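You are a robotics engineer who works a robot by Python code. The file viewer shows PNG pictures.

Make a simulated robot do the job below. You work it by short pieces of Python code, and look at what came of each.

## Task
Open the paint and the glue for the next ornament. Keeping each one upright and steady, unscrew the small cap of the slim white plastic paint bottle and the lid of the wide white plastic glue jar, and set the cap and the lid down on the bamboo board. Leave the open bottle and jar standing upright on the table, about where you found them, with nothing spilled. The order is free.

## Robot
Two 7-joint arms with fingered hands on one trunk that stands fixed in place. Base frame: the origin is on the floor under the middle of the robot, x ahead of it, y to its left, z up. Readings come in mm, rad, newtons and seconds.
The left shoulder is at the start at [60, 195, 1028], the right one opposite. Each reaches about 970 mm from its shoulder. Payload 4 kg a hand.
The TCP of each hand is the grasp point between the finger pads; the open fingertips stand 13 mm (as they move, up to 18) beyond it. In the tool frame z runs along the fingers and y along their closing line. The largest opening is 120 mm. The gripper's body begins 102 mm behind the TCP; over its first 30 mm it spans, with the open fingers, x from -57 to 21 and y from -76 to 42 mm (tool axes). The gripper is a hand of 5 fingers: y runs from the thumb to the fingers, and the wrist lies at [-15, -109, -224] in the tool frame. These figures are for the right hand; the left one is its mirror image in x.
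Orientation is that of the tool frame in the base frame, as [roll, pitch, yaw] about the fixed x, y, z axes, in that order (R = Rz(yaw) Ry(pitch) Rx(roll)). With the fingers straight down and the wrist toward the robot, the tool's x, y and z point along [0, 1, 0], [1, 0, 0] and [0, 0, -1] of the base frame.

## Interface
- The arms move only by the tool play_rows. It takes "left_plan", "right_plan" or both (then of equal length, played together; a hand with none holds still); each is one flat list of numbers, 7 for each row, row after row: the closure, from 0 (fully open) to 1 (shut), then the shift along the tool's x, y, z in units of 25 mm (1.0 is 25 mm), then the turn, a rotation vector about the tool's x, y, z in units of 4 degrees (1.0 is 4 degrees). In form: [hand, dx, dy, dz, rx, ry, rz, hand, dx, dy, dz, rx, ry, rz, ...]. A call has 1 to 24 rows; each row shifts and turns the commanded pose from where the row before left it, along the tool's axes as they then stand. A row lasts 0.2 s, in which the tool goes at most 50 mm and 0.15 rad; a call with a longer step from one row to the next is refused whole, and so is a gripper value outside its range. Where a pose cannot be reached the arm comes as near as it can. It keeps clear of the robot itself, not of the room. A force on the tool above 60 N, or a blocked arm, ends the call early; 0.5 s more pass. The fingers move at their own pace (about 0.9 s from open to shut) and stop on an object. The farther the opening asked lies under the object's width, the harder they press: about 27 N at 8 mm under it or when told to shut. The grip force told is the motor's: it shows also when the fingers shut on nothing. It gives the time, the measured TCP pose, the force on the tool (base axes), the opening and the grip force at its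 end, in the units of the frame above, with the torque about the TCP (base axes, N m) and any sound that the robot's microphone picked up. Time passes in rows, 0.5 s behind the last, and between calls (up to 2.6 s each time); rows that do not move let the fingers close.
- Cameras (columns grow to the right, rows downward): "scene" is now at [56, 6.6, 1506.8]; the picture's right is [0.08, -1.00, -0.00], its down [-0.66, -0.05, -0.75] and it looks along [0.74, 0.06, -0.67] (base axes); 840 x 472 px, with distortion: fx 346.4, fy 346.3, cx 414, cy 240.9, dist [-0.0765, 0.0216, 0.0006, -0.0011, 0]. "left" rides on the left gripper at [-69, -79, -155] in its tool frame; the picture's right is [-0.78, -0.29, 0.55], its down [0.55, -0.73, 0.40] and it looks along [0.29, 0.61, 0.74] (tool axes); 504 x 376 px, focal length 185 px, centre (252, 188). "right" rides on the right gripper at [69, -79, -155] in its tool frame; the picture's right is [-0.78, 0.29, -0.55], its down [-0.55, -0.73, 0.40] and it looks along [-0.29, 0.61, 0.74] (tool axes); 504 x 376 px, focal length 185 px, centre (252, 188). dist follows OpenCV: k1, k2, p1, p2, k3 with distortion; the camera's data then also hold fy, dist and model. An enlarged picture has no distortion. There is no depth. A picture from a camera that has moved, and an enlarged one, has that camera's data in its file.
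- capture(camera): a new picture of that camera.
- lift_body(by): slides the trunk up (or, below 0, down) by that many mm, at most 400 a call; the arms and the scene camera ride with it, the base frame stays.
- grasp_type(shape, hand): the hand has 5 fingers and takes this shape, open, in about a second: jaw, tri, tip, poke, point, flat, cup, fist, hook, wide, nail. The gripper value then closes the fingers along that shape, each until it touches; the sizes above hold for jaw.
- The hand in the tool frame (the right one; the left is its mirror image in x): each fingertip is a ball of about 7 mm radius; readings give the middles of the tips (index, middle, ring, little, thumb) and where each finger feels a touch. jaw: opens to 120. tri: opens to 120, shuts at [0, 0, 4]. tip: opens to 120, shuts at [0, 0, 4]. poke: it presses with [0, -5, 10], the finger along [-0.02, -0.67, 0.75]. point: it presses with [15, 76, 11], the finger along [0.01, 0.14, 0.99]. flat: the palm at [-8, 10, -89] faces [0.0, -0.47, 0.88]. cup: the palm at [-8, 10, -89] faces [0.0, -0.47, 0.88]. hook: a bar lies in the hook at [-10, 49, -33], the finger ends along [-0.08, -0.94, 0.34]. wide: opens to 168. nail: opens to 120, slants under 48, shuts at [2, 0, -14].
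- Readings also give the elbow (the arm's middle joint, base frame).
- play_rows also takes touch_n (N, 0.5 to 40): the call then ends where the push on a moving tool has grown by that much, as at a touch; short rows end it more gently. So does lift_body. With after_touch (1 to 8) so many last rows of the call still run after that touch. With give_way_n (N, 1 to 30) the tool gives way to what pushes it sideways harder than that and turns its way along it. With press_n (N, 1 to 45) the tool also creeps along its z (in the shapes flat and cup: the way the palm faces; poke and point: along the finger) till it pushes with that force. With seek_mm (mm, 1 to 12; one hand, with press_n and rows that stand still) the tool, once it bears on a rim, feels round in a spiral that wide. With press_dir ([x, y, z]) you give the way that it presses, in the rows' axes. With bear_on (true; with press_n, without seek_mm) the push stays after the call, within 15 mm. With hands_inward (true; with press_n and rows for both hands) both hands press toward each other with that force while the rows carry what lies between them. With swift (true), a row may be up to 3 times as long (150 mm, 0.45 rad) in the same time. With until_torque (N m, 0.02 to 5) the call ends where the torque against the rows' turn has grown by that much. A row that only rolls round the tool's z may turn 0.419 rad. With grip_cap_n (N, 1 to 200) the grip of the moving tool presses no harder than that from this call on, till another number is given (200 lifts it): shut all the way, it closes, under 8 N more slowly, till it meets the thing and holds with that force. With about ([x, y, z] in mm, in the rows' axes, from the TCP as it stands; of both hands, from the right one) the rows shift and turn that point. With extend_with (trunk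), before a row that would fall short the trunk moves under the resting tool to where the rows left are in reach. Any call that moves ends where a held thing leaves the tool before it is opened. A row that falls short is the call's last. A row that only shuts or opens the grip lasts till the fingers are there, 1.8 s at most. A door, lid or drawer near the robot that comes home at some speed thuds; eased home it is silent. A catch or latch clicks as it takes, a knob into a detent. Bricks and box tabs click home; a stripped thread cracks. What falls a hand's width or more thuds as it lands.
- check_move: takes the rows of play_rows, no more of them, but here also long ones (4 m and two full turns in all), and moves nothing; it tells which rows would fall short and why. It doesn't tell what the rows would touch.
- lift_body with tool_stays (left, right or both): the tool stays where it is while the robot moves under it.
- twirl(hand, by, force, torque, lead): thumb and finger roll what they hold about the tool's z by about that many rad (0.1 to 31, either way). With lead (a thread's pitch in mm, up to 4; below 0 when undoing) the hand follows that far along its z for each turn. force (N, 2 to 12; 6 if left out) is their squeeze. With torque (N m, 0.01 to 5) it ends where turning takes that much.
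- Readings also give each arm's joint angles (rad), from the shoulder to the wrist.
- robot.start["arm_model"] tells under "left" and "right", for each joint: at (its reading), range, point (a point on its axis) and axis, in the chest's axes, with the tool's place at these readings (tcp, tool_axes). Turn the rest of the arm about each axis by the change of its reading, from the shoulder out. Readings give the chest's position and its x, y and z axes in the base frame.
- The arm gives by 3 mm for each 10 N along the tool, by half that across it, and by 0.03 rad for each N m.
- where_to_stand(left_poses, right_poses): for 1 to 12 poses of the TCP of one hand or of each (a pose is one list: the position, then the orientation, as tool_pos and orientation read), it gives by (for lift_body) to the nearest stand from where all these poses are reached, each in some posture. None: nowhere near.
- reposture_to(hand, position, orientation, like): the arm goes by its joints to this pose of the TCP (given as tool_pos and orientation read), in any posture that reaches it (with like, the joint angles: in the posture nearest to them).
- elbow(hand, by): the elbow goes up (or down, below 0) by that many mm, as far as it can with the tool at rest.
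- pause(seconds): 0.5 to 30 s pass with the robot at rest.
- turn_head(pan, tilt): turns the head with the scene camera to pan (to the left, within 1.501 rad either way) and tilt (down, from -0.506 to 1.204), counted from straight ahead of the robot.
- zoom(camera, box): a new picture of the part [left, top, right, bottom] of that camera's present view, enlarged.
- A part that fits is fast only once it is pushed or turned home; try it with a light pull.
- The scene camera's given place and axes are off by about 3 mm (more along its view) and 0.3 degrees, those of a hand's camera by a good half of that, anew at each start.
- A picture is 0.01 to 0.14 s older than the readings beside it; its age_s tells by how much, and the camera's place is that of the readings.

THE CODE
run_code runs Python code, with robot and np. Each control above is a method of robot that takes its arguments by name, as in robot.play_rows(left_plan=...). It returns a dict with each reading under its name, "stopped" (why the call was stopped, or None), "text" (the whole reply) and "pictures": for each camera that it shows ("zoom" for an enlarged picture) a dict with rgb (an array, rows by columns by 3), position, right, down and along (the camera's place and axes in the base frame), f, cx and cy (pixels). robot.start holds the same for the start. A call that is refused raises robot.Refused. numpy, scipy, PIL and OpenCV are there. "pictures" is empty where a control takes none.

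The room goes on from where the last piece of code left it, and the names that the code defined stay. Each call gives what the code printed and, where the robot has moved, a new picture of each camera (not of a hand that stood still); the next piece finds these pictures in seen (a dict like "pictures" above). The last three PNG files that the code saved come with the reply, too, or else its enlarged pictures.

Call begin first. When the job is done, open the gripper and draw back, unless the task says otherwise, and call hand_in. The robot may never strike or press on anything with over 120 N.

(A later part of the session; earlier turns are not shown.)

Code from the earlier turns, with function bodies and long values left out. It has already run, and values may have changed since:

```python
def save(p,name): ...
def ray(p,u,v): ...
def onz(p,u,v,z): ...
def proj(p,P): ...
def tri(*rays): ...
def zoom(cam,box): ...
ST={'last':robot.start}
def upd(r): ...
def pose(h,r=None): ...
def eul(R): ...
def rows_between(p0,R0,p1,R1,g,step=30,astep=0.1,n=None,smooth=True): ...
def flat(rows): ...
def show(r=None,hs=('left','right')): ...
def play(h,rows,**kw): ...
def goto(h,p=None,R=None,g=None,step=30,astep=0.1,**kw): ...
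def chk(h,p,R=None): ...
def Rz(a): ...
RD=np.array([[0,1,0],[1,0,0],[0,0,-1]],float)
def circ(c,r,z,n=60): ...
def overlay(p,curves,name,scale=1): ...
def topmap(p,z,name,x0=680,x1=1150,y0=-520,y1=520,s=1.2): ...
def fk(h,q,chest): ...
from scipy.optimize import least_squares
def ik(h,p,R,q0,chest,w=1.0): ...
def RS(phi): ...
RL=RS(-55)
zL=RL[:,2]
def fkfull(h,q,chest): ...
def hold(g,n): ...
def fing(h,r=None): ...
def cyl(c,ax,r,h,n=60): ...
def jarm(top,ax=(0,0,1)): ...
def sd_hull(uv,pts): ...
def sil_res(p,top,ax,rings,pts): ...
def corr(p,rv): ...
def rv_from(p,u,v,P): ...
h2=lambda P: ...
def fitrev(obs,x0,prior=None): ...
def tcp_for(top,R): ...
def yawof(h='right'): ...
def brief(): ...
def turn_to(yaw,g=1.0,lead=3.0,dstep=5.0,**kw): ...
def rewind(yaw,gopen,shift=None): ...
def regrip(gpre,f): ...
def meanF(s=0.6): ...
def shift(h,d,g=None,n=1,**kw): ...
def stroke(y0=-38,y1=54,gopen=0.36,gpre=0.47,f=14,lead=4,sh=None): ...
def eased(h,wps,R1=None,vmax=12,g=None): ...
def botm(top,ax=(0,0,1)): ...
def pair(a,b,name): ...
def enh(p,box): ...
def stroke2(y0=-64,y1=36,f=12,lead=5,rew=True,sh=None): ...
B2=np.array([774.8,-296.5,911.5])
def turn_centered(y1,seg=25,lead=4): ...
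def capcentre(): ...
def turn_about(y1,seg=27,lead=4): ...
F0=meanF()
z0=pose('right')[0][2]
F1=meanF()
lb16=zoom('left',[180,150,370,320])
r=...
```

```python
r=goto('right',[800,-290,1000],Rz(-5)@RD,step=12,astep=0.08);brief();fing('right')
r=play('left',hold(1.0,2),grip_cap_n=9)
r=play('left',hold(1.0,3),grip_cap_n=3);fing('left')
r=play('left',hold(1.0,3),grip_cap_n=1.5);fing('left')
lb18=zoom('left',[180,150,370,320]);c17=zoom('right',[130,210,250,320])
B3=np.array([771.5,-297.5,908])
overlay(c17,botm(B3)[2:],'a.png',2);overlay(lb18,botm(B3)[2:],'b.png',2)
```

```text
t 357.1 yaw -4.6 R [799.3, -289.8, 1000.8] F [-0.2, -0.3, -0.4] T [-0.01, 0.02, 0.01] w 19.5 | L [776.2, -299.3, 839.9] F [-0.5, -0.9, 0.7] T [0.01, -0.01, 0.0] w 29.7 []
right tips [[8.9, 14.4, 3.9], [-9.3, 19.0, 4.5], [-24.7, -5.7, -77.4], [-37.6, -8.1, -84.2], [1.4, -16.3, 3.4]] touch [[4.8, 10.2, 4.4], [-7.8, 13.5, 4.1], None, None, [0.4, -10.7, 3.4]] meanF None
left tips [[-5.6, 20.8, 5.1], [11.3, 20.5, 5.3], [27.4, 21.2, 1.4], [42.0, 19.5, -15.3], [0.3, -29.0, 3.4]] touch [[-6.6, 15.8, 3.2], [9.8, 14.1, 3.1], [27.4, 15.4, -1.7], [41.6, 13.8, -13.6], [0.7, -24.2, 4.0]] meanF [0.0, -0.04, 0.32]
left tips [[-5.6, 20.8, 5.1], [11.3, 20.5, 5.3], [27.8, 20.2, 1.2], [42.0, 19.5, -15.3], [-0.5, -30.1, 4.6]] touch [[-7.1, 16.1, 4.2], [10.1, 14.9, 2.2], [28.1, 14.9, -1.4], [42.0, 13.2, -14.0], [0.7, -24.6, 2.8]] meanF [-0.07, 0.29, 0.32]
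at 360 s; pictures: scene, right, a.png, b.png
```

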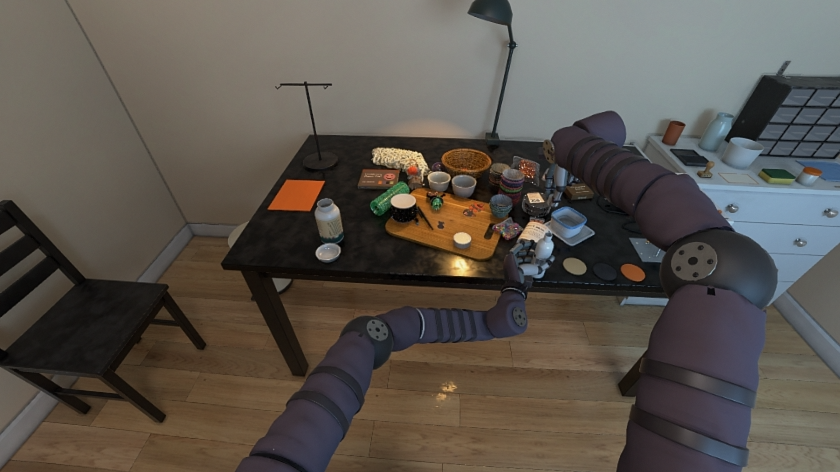

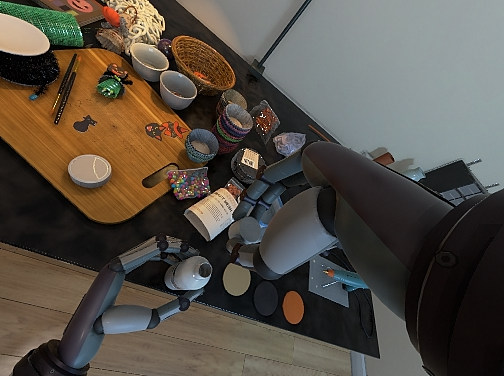

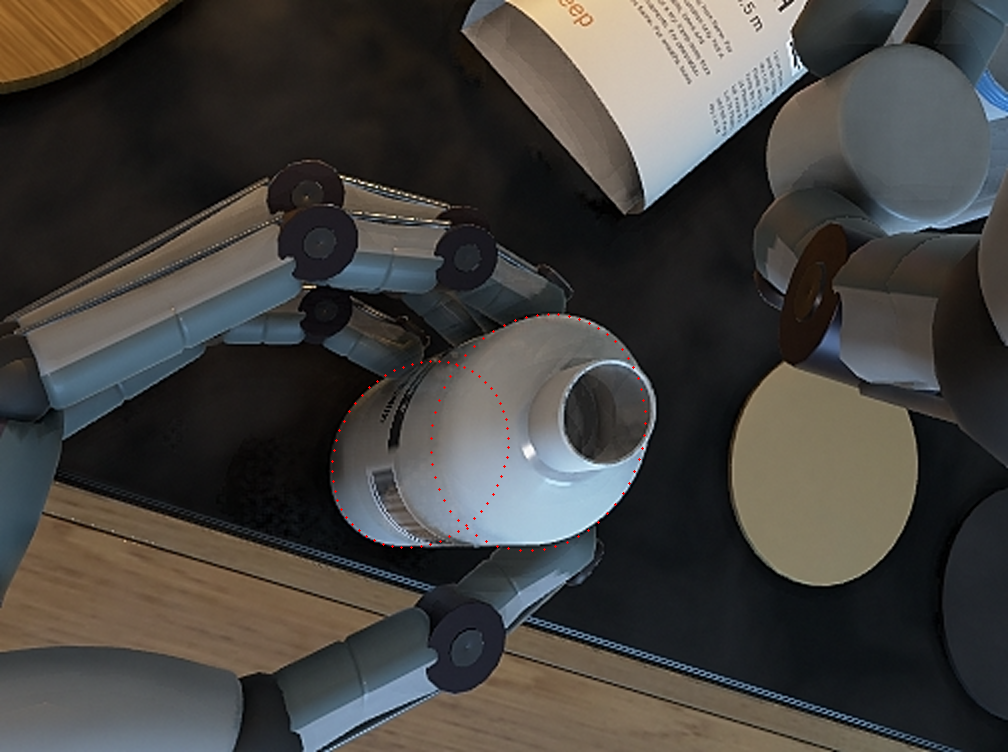

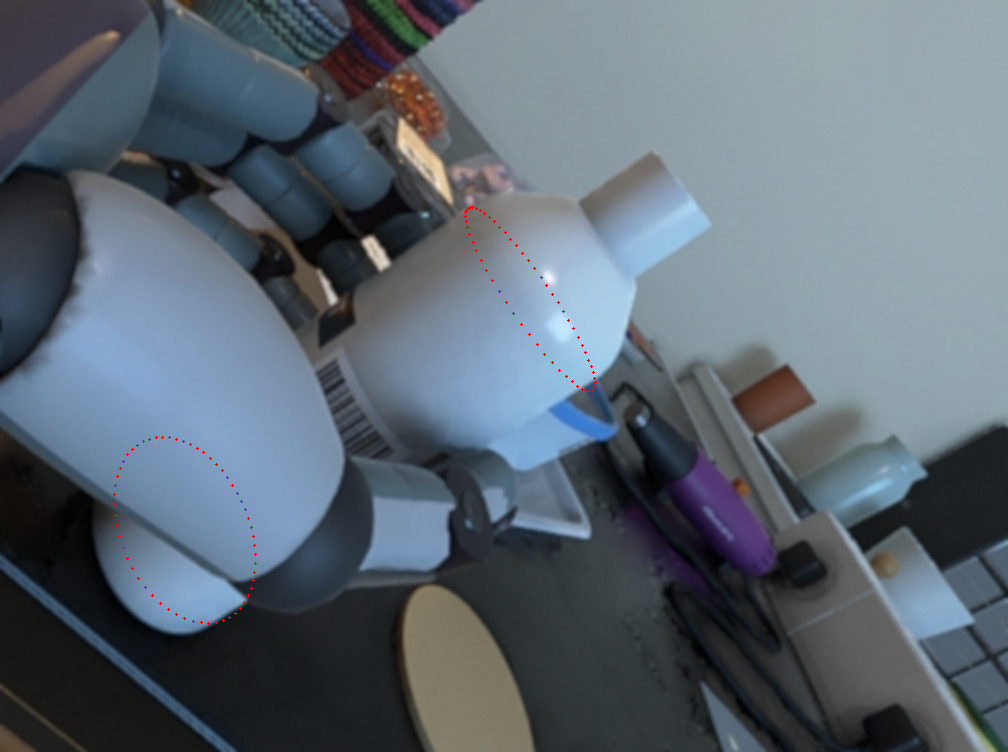

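```python
r=play('left',hold(0.55,4));fing('left')
r=play('left',hold(0.4,2)+hold(0.25,2));show(hs=['left']);fing('left')
p,R=pose('left')
print(chk('left',p-zL*90+[0,0,8],R))
r=goto('left',p-zL*90+[0,0,8],None,step=9,touch_n=4);show(hs=['left'])
c18=zoom('right',[130,210,250,320]);overlay(c18,botm(B3)[2:],'a.png',2)
```

```text
left tips [[-5.3, 33.6, 4.8], [11.1, 34.3, 5.3], [26.8, 34.9, -0.7], [41.0, 36.8, -15.4], [0.0, -34.7, 3.4]] touch None meanF [0.0, 0.14, 0.17]
t 363.0 stopped None
left pos [775.7, -299.2, 840.6] rpy [1.218, 1.507, 0.263] F [-0.4, 0.9, 0.4] T [-0.01, 0.0, 0.03] w 90.6 gf 0.2
   q [-0.061, 1.772, 0.693, 0.965, 2.789, 0.946, -2.457] elbow [397.1, 120.3, 939.0]
left tips [[-6.3, 51.8, 5.1], [10.8, 51.9, 4.8], [26.7, 53.1, -0.3], [42.3, 54.9, -14.4], [-0.6, -53.4, 3.8]] touch None meanF [-0.07, 0.06, 0.01]
every row is in reach
left fingertips at the last pose, as now bent (base frame): [[769.0, -199.0, 857.0], [770.0, -199.0, 840.0], [769.0, -194.0, 824.0], [763.0, -180.0, 809.0], [684.0, -259.0, 845.0]]
t 367.1 stopped None
left pos [725.2, -224.7, 849.0] rpy [1.238, 1.508, 0.283] F [0.0, -1.7, -0.1] T [0.0, 0.01, 0.01] w 90.6 gf 0.0
   q [0.171, 1.614, 0.672, 1.429, 2.74, 1.136, -2.519] elbow [410.4, 213.0, 960.7]
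at 367 s; pictures: scene, left, a.png
```

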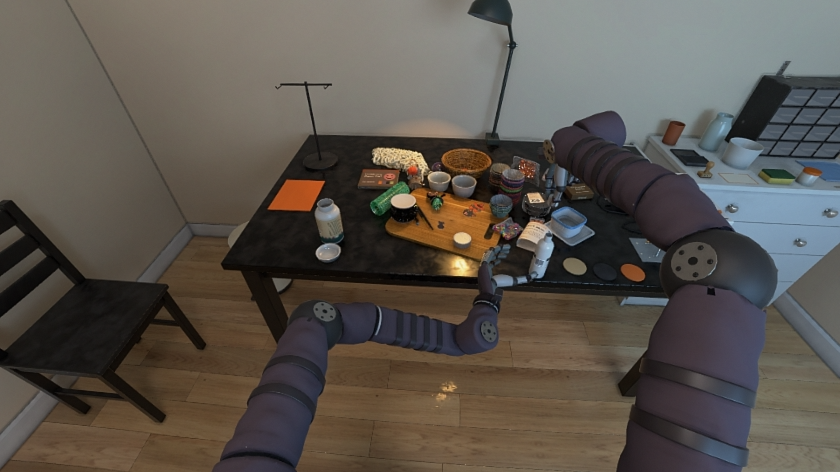

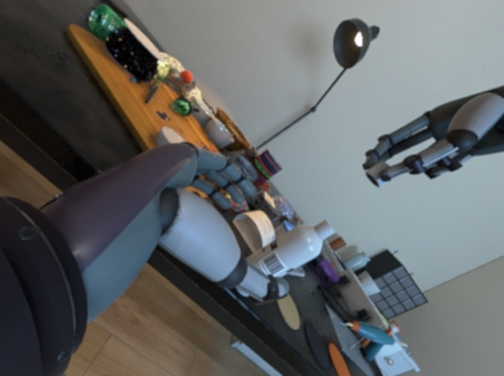

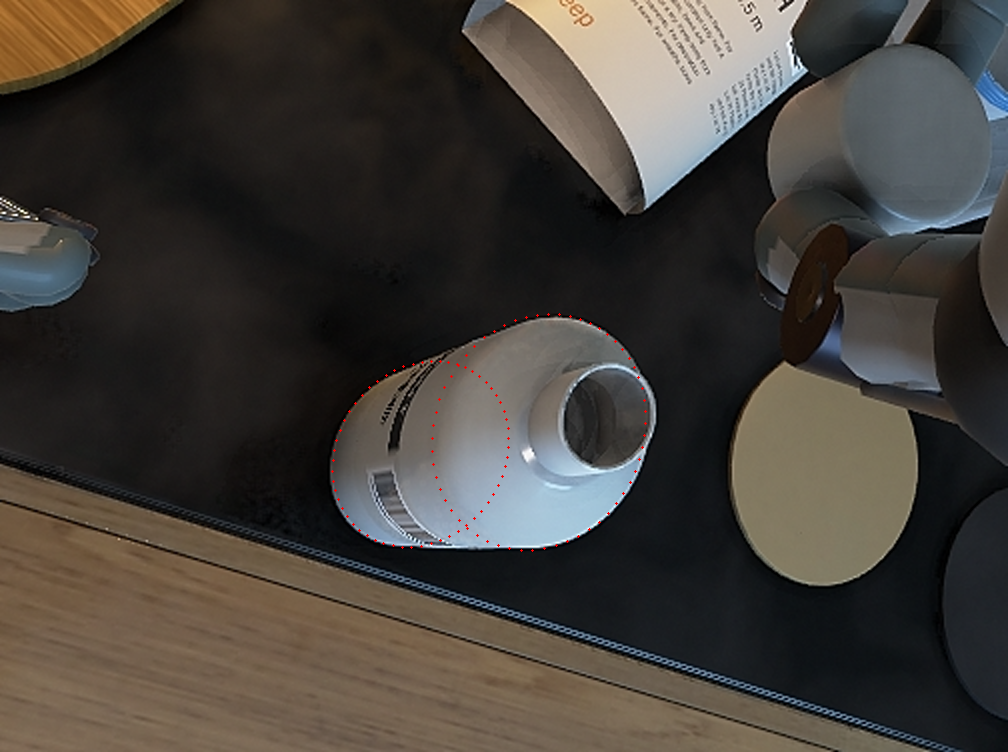

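```python
r=goto('left',[660,-110,900],RL,step=20)
r=goto('left',[630,200,960],RL,step=25,g=0.0);show(hs=['left'])
r=goto('right',[845,-160,985],Rz(-8)@RD,step=14);brief()
r=goto('right',[862,-142,880],Rz(-8)@RD,step=14);brief();fing('right')
qb=zoom('right',[130,150,330,330])
topmap(qb,771,'map.png',x0=780,x1=980,y0=-240,y1=-20,s=3)
print(chk('right',[866,-140,787]))
```

```text
t 372.9 stopped None
left pos [630.8, 198.3, 958.9] rpy [-1.365, 1.57, -2.326] F [0.1, -0.4, -0.1] T [-0.01, -0.02, 0.03] w 112.1 gf 0.1
   q [1.297, 0.901, 0.969, 2.077, 2.161, 0.66, -1.995] elbow [166.9, 519.7, 1113.4]
t 376.3 yaw -7.9 R [845.1, -162.7, 984.5] F [-0.5, -0.9, -0.4] T [-0.02, 0.01, -0.01] w 19.4 | L [630.8, 198.0, 958.8] F [0.4, -0.5, -1.0] T [0.0, 0.02, 0.02] w 112.1 []
t 378.7 yaw -8.4 R [860.8, -139.4, 879.6] F [0.8, -1.3, 0.4] T [0.02, 0.04, 0.01] w 19.4 | L [630.7, 198.1, 958.9] F [-0.6, -0.1, 0.1] T [0.03, 0.0, -0.03] w 112.1 []
right tips [[8.9, 14.4, 3.9], [-9.3, 19.0, 4.5], [-24.7, -5.7, -77.4], [-37.6, -8.1, -84.2], [0.6, -16.8, 4.2]] touch [[4.8, 10.5, 4.4], [-8.3, 13.6, 3.5], None, None, [-0.3, -11.3, 4.1]] meanF None
every row is in reach
right fingertips at the last pose, as now bent (base frame): [[882.0, -135.0, 783.0], [885.0, -153.0, 782.0], [858.0, -164.0, 865.0], [855.0, -178.0, 871.0], [851.0, -138.0, 783.0]]
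at 381 s; pictures: scene, right, left, map.png
```

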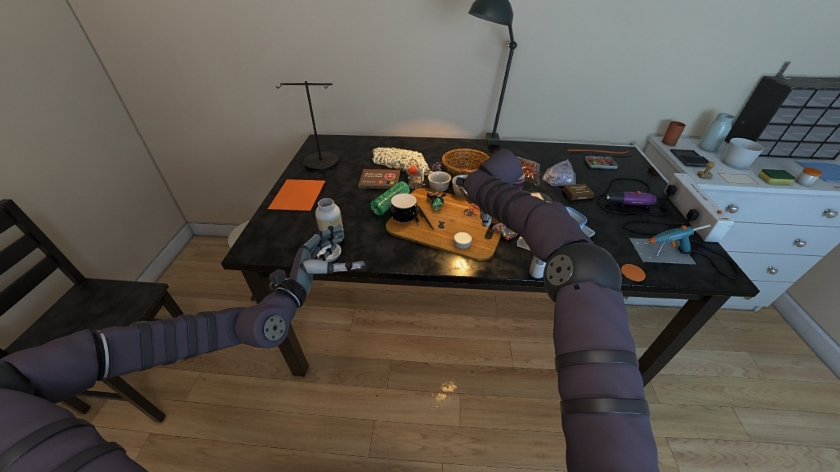

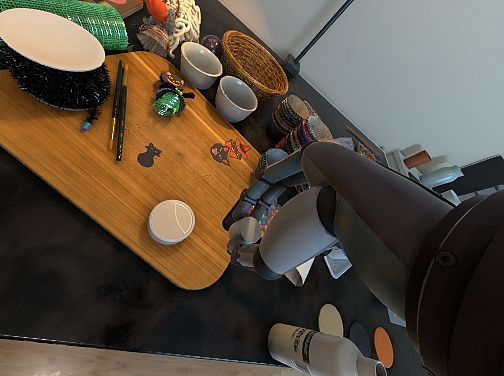

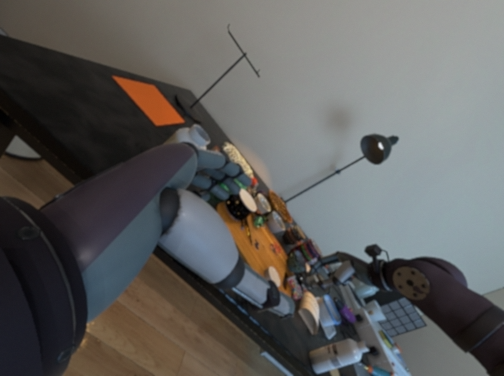

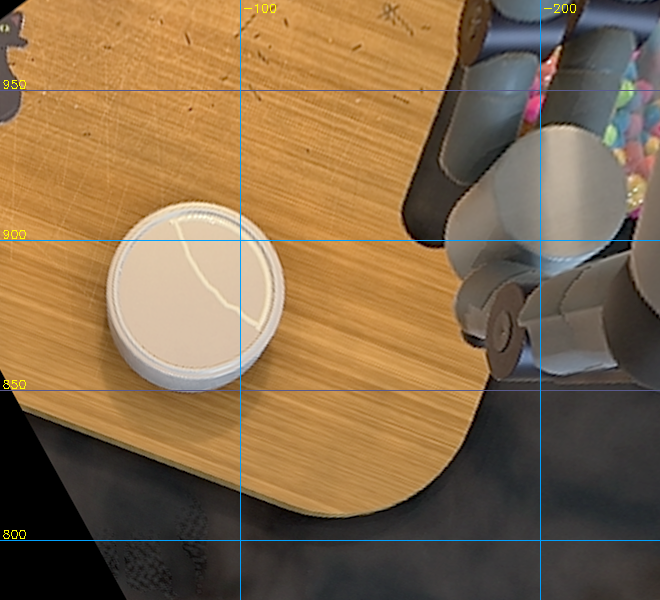

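```python
r=goto('right',[858,-137,830],Rz(-8)@RD,step=12)
r=goto('right',[858,-137,797],Rz(-8)@RD,step=5,touch_n=2.5);brief()
r=shift('right',[0,0,-18],n=18,touch_n=1.8);brief();print(meanF());fing('right')
q=zoom('right',[170,170,300,290])
```

```text
t 386.4 yaw -8.0 R [858.2, -136.2, 796.6] F [1.0, -0.3, -0.5] T [0.0, 0.0, -0.02] w 19.4 | L [630.8, 198.1, 958.8] F [0.3, -0.4, -0.3] T [-0.01, -0.02, 0.0] w 112.1 []
STOPPED stopped in row 14 (right hand): the force on the tool changed by as much as was asked; the commanded pose now lies on the row's line, as far along as the tool got
t 389.9 yaw -8.0 R [857.8, -136.8, 786.5] F [0.0, 0.3, 0.8] T [0.01, 0.03, -0.05] w 19.4 | L [630.8, 198.1, 958.8] F [-0.4, 0.6, -0.2] T [0.02, -0.03, -0.02] w 112.1 []
(array([0.04, 0.08, 0.46]), array([ 0.14, -0.28,  0.04]))
right tips [[8.9, 14.4, 3.9], [-9.2, 19.3, 4.2], [-24.7, -5.7, -77.4], [-37.6, -8.1, -84.2], [1.0, -17.1, 3.6]] touch [[4.3, 10.3, 4.6], [-8.3, 14.2, 4.3], None, None, [0.6, -11.0, 3.9]] meanF [0.04, 0.08, 0.46]
at 391 s; pictures: scene, right, 415_zoom.png
```

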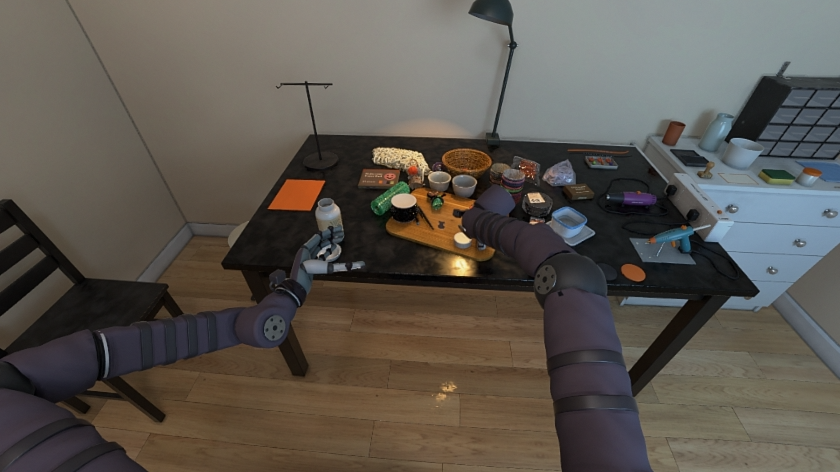

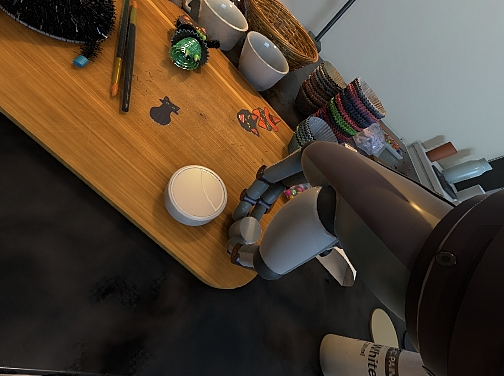

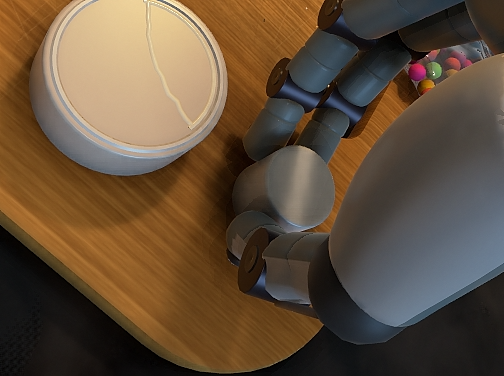

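```python
r=play('right',hold(1.0,2),grip_cap_n=2)
r=play('right',hold(0.7,2)+hold(0.6,2));fing('right')
r=shift('right',[-2,0,45],n=6);brief()
r=goto('right',[830,-140,990],Rz(-5)@RD,step=20);
f1=zoom('right',[140,170,280,290])
r=goto('right',[600,-270,1100],RD,step=25,g=0.0)
r=goto('left',[580,330,1020],RL,step=25,g=0.0);show()
r=upd(robot.pause(seconds=2))
f2=zoom('scene',[290,150,600,300]);f3=zoom('right',[120,110,280,240])
```

```text
right tips [[9.0, 30.7, 4.5], [-9.0, 31.0, 4.9], [-24.0, -10.1, -66.0], [-36.5, -10.4, -74.2], [-0.3, -31.4, 3.6]] touch None meanF [-0.17, -0.08, 0.08]
t 397.9 yaw -7.9 R [856.1, -137.1, 830.5] F [-0.1, 0.2, 0.3] T [0.01, -0.03, 0.03] w 46.5 | L [630.8, 198.1, 958.8] F [0.2, 0.7, -0.4] T [0.0, -0.01, 0.02] w 112.1 []
t 405.8 stopped None
left pos [580.0, 333.3, 1020.3] rpy [-2.483, 1.569, 2.839] F [-0.3, 0.4, 0.1] T [0.03, 0.02, -0.01] w 112.1 gf 0.0
   q [1.719, 0.67, 1.265, 1.981, 1.548, 0.555, -1.183] elbow [59.2, 503.3, 1190.8]
right pos [599.8, -269.8, 1101.5] rpy [-3.138, 0.002, 1.573] F [0.6, -0.2, 0.7] T [0.01, 0.01, 0.01] w 120.1 gf 0.1
   q [0.056, 0.084, 0.244, 1.766, -0.613, 0.764, 0.396] elbow [126.1, -309.6, 1344.0]
at 409 s; pictures: scene, right, left, 421_zoom.png, 425_zoom.png, 426_zoom.png
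```

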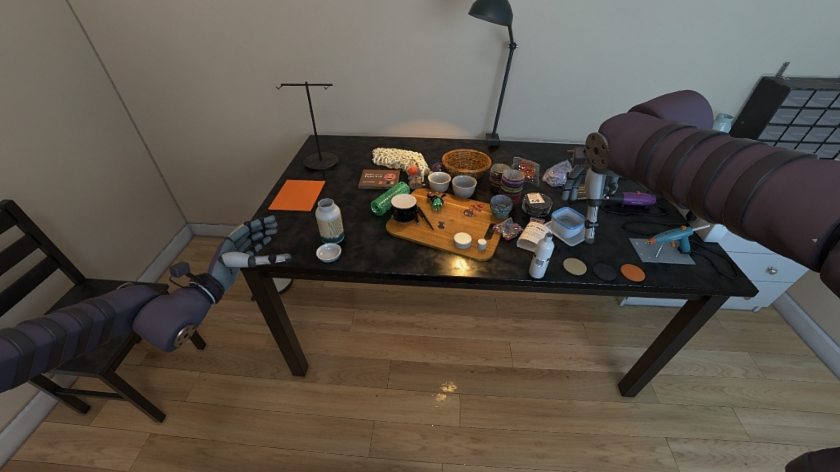

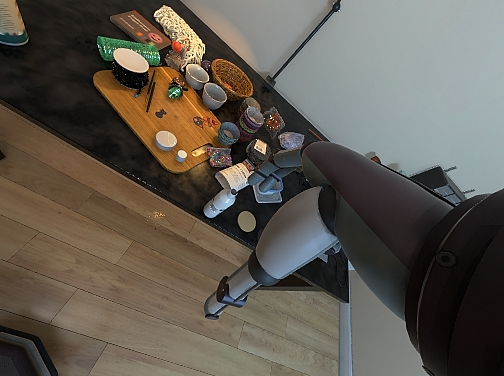

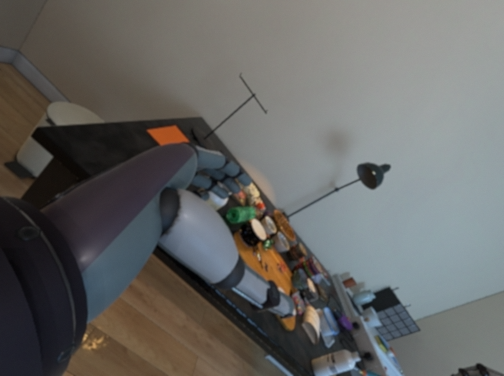

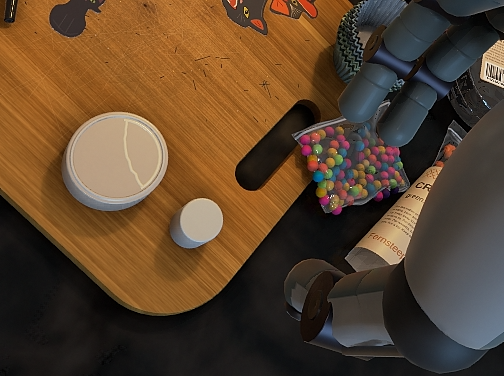

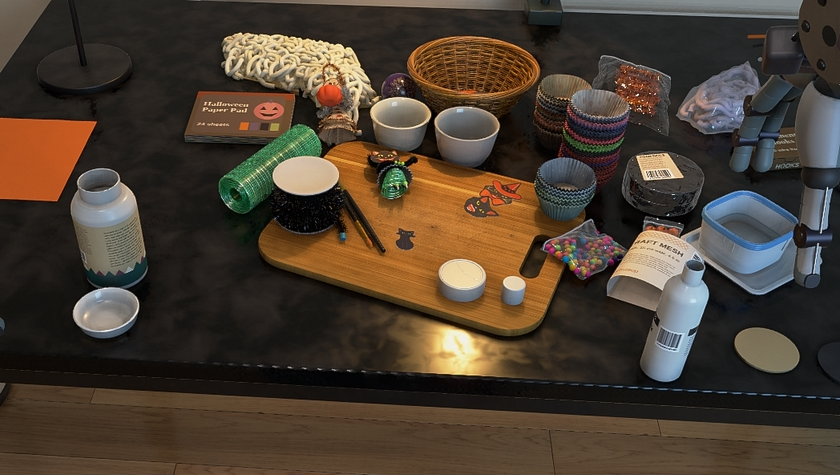

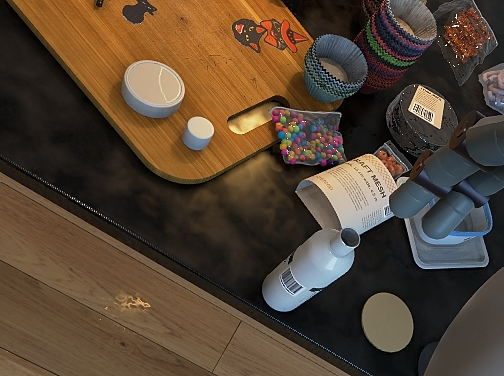

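Request:
hand_in()

```text
Handed in.
```

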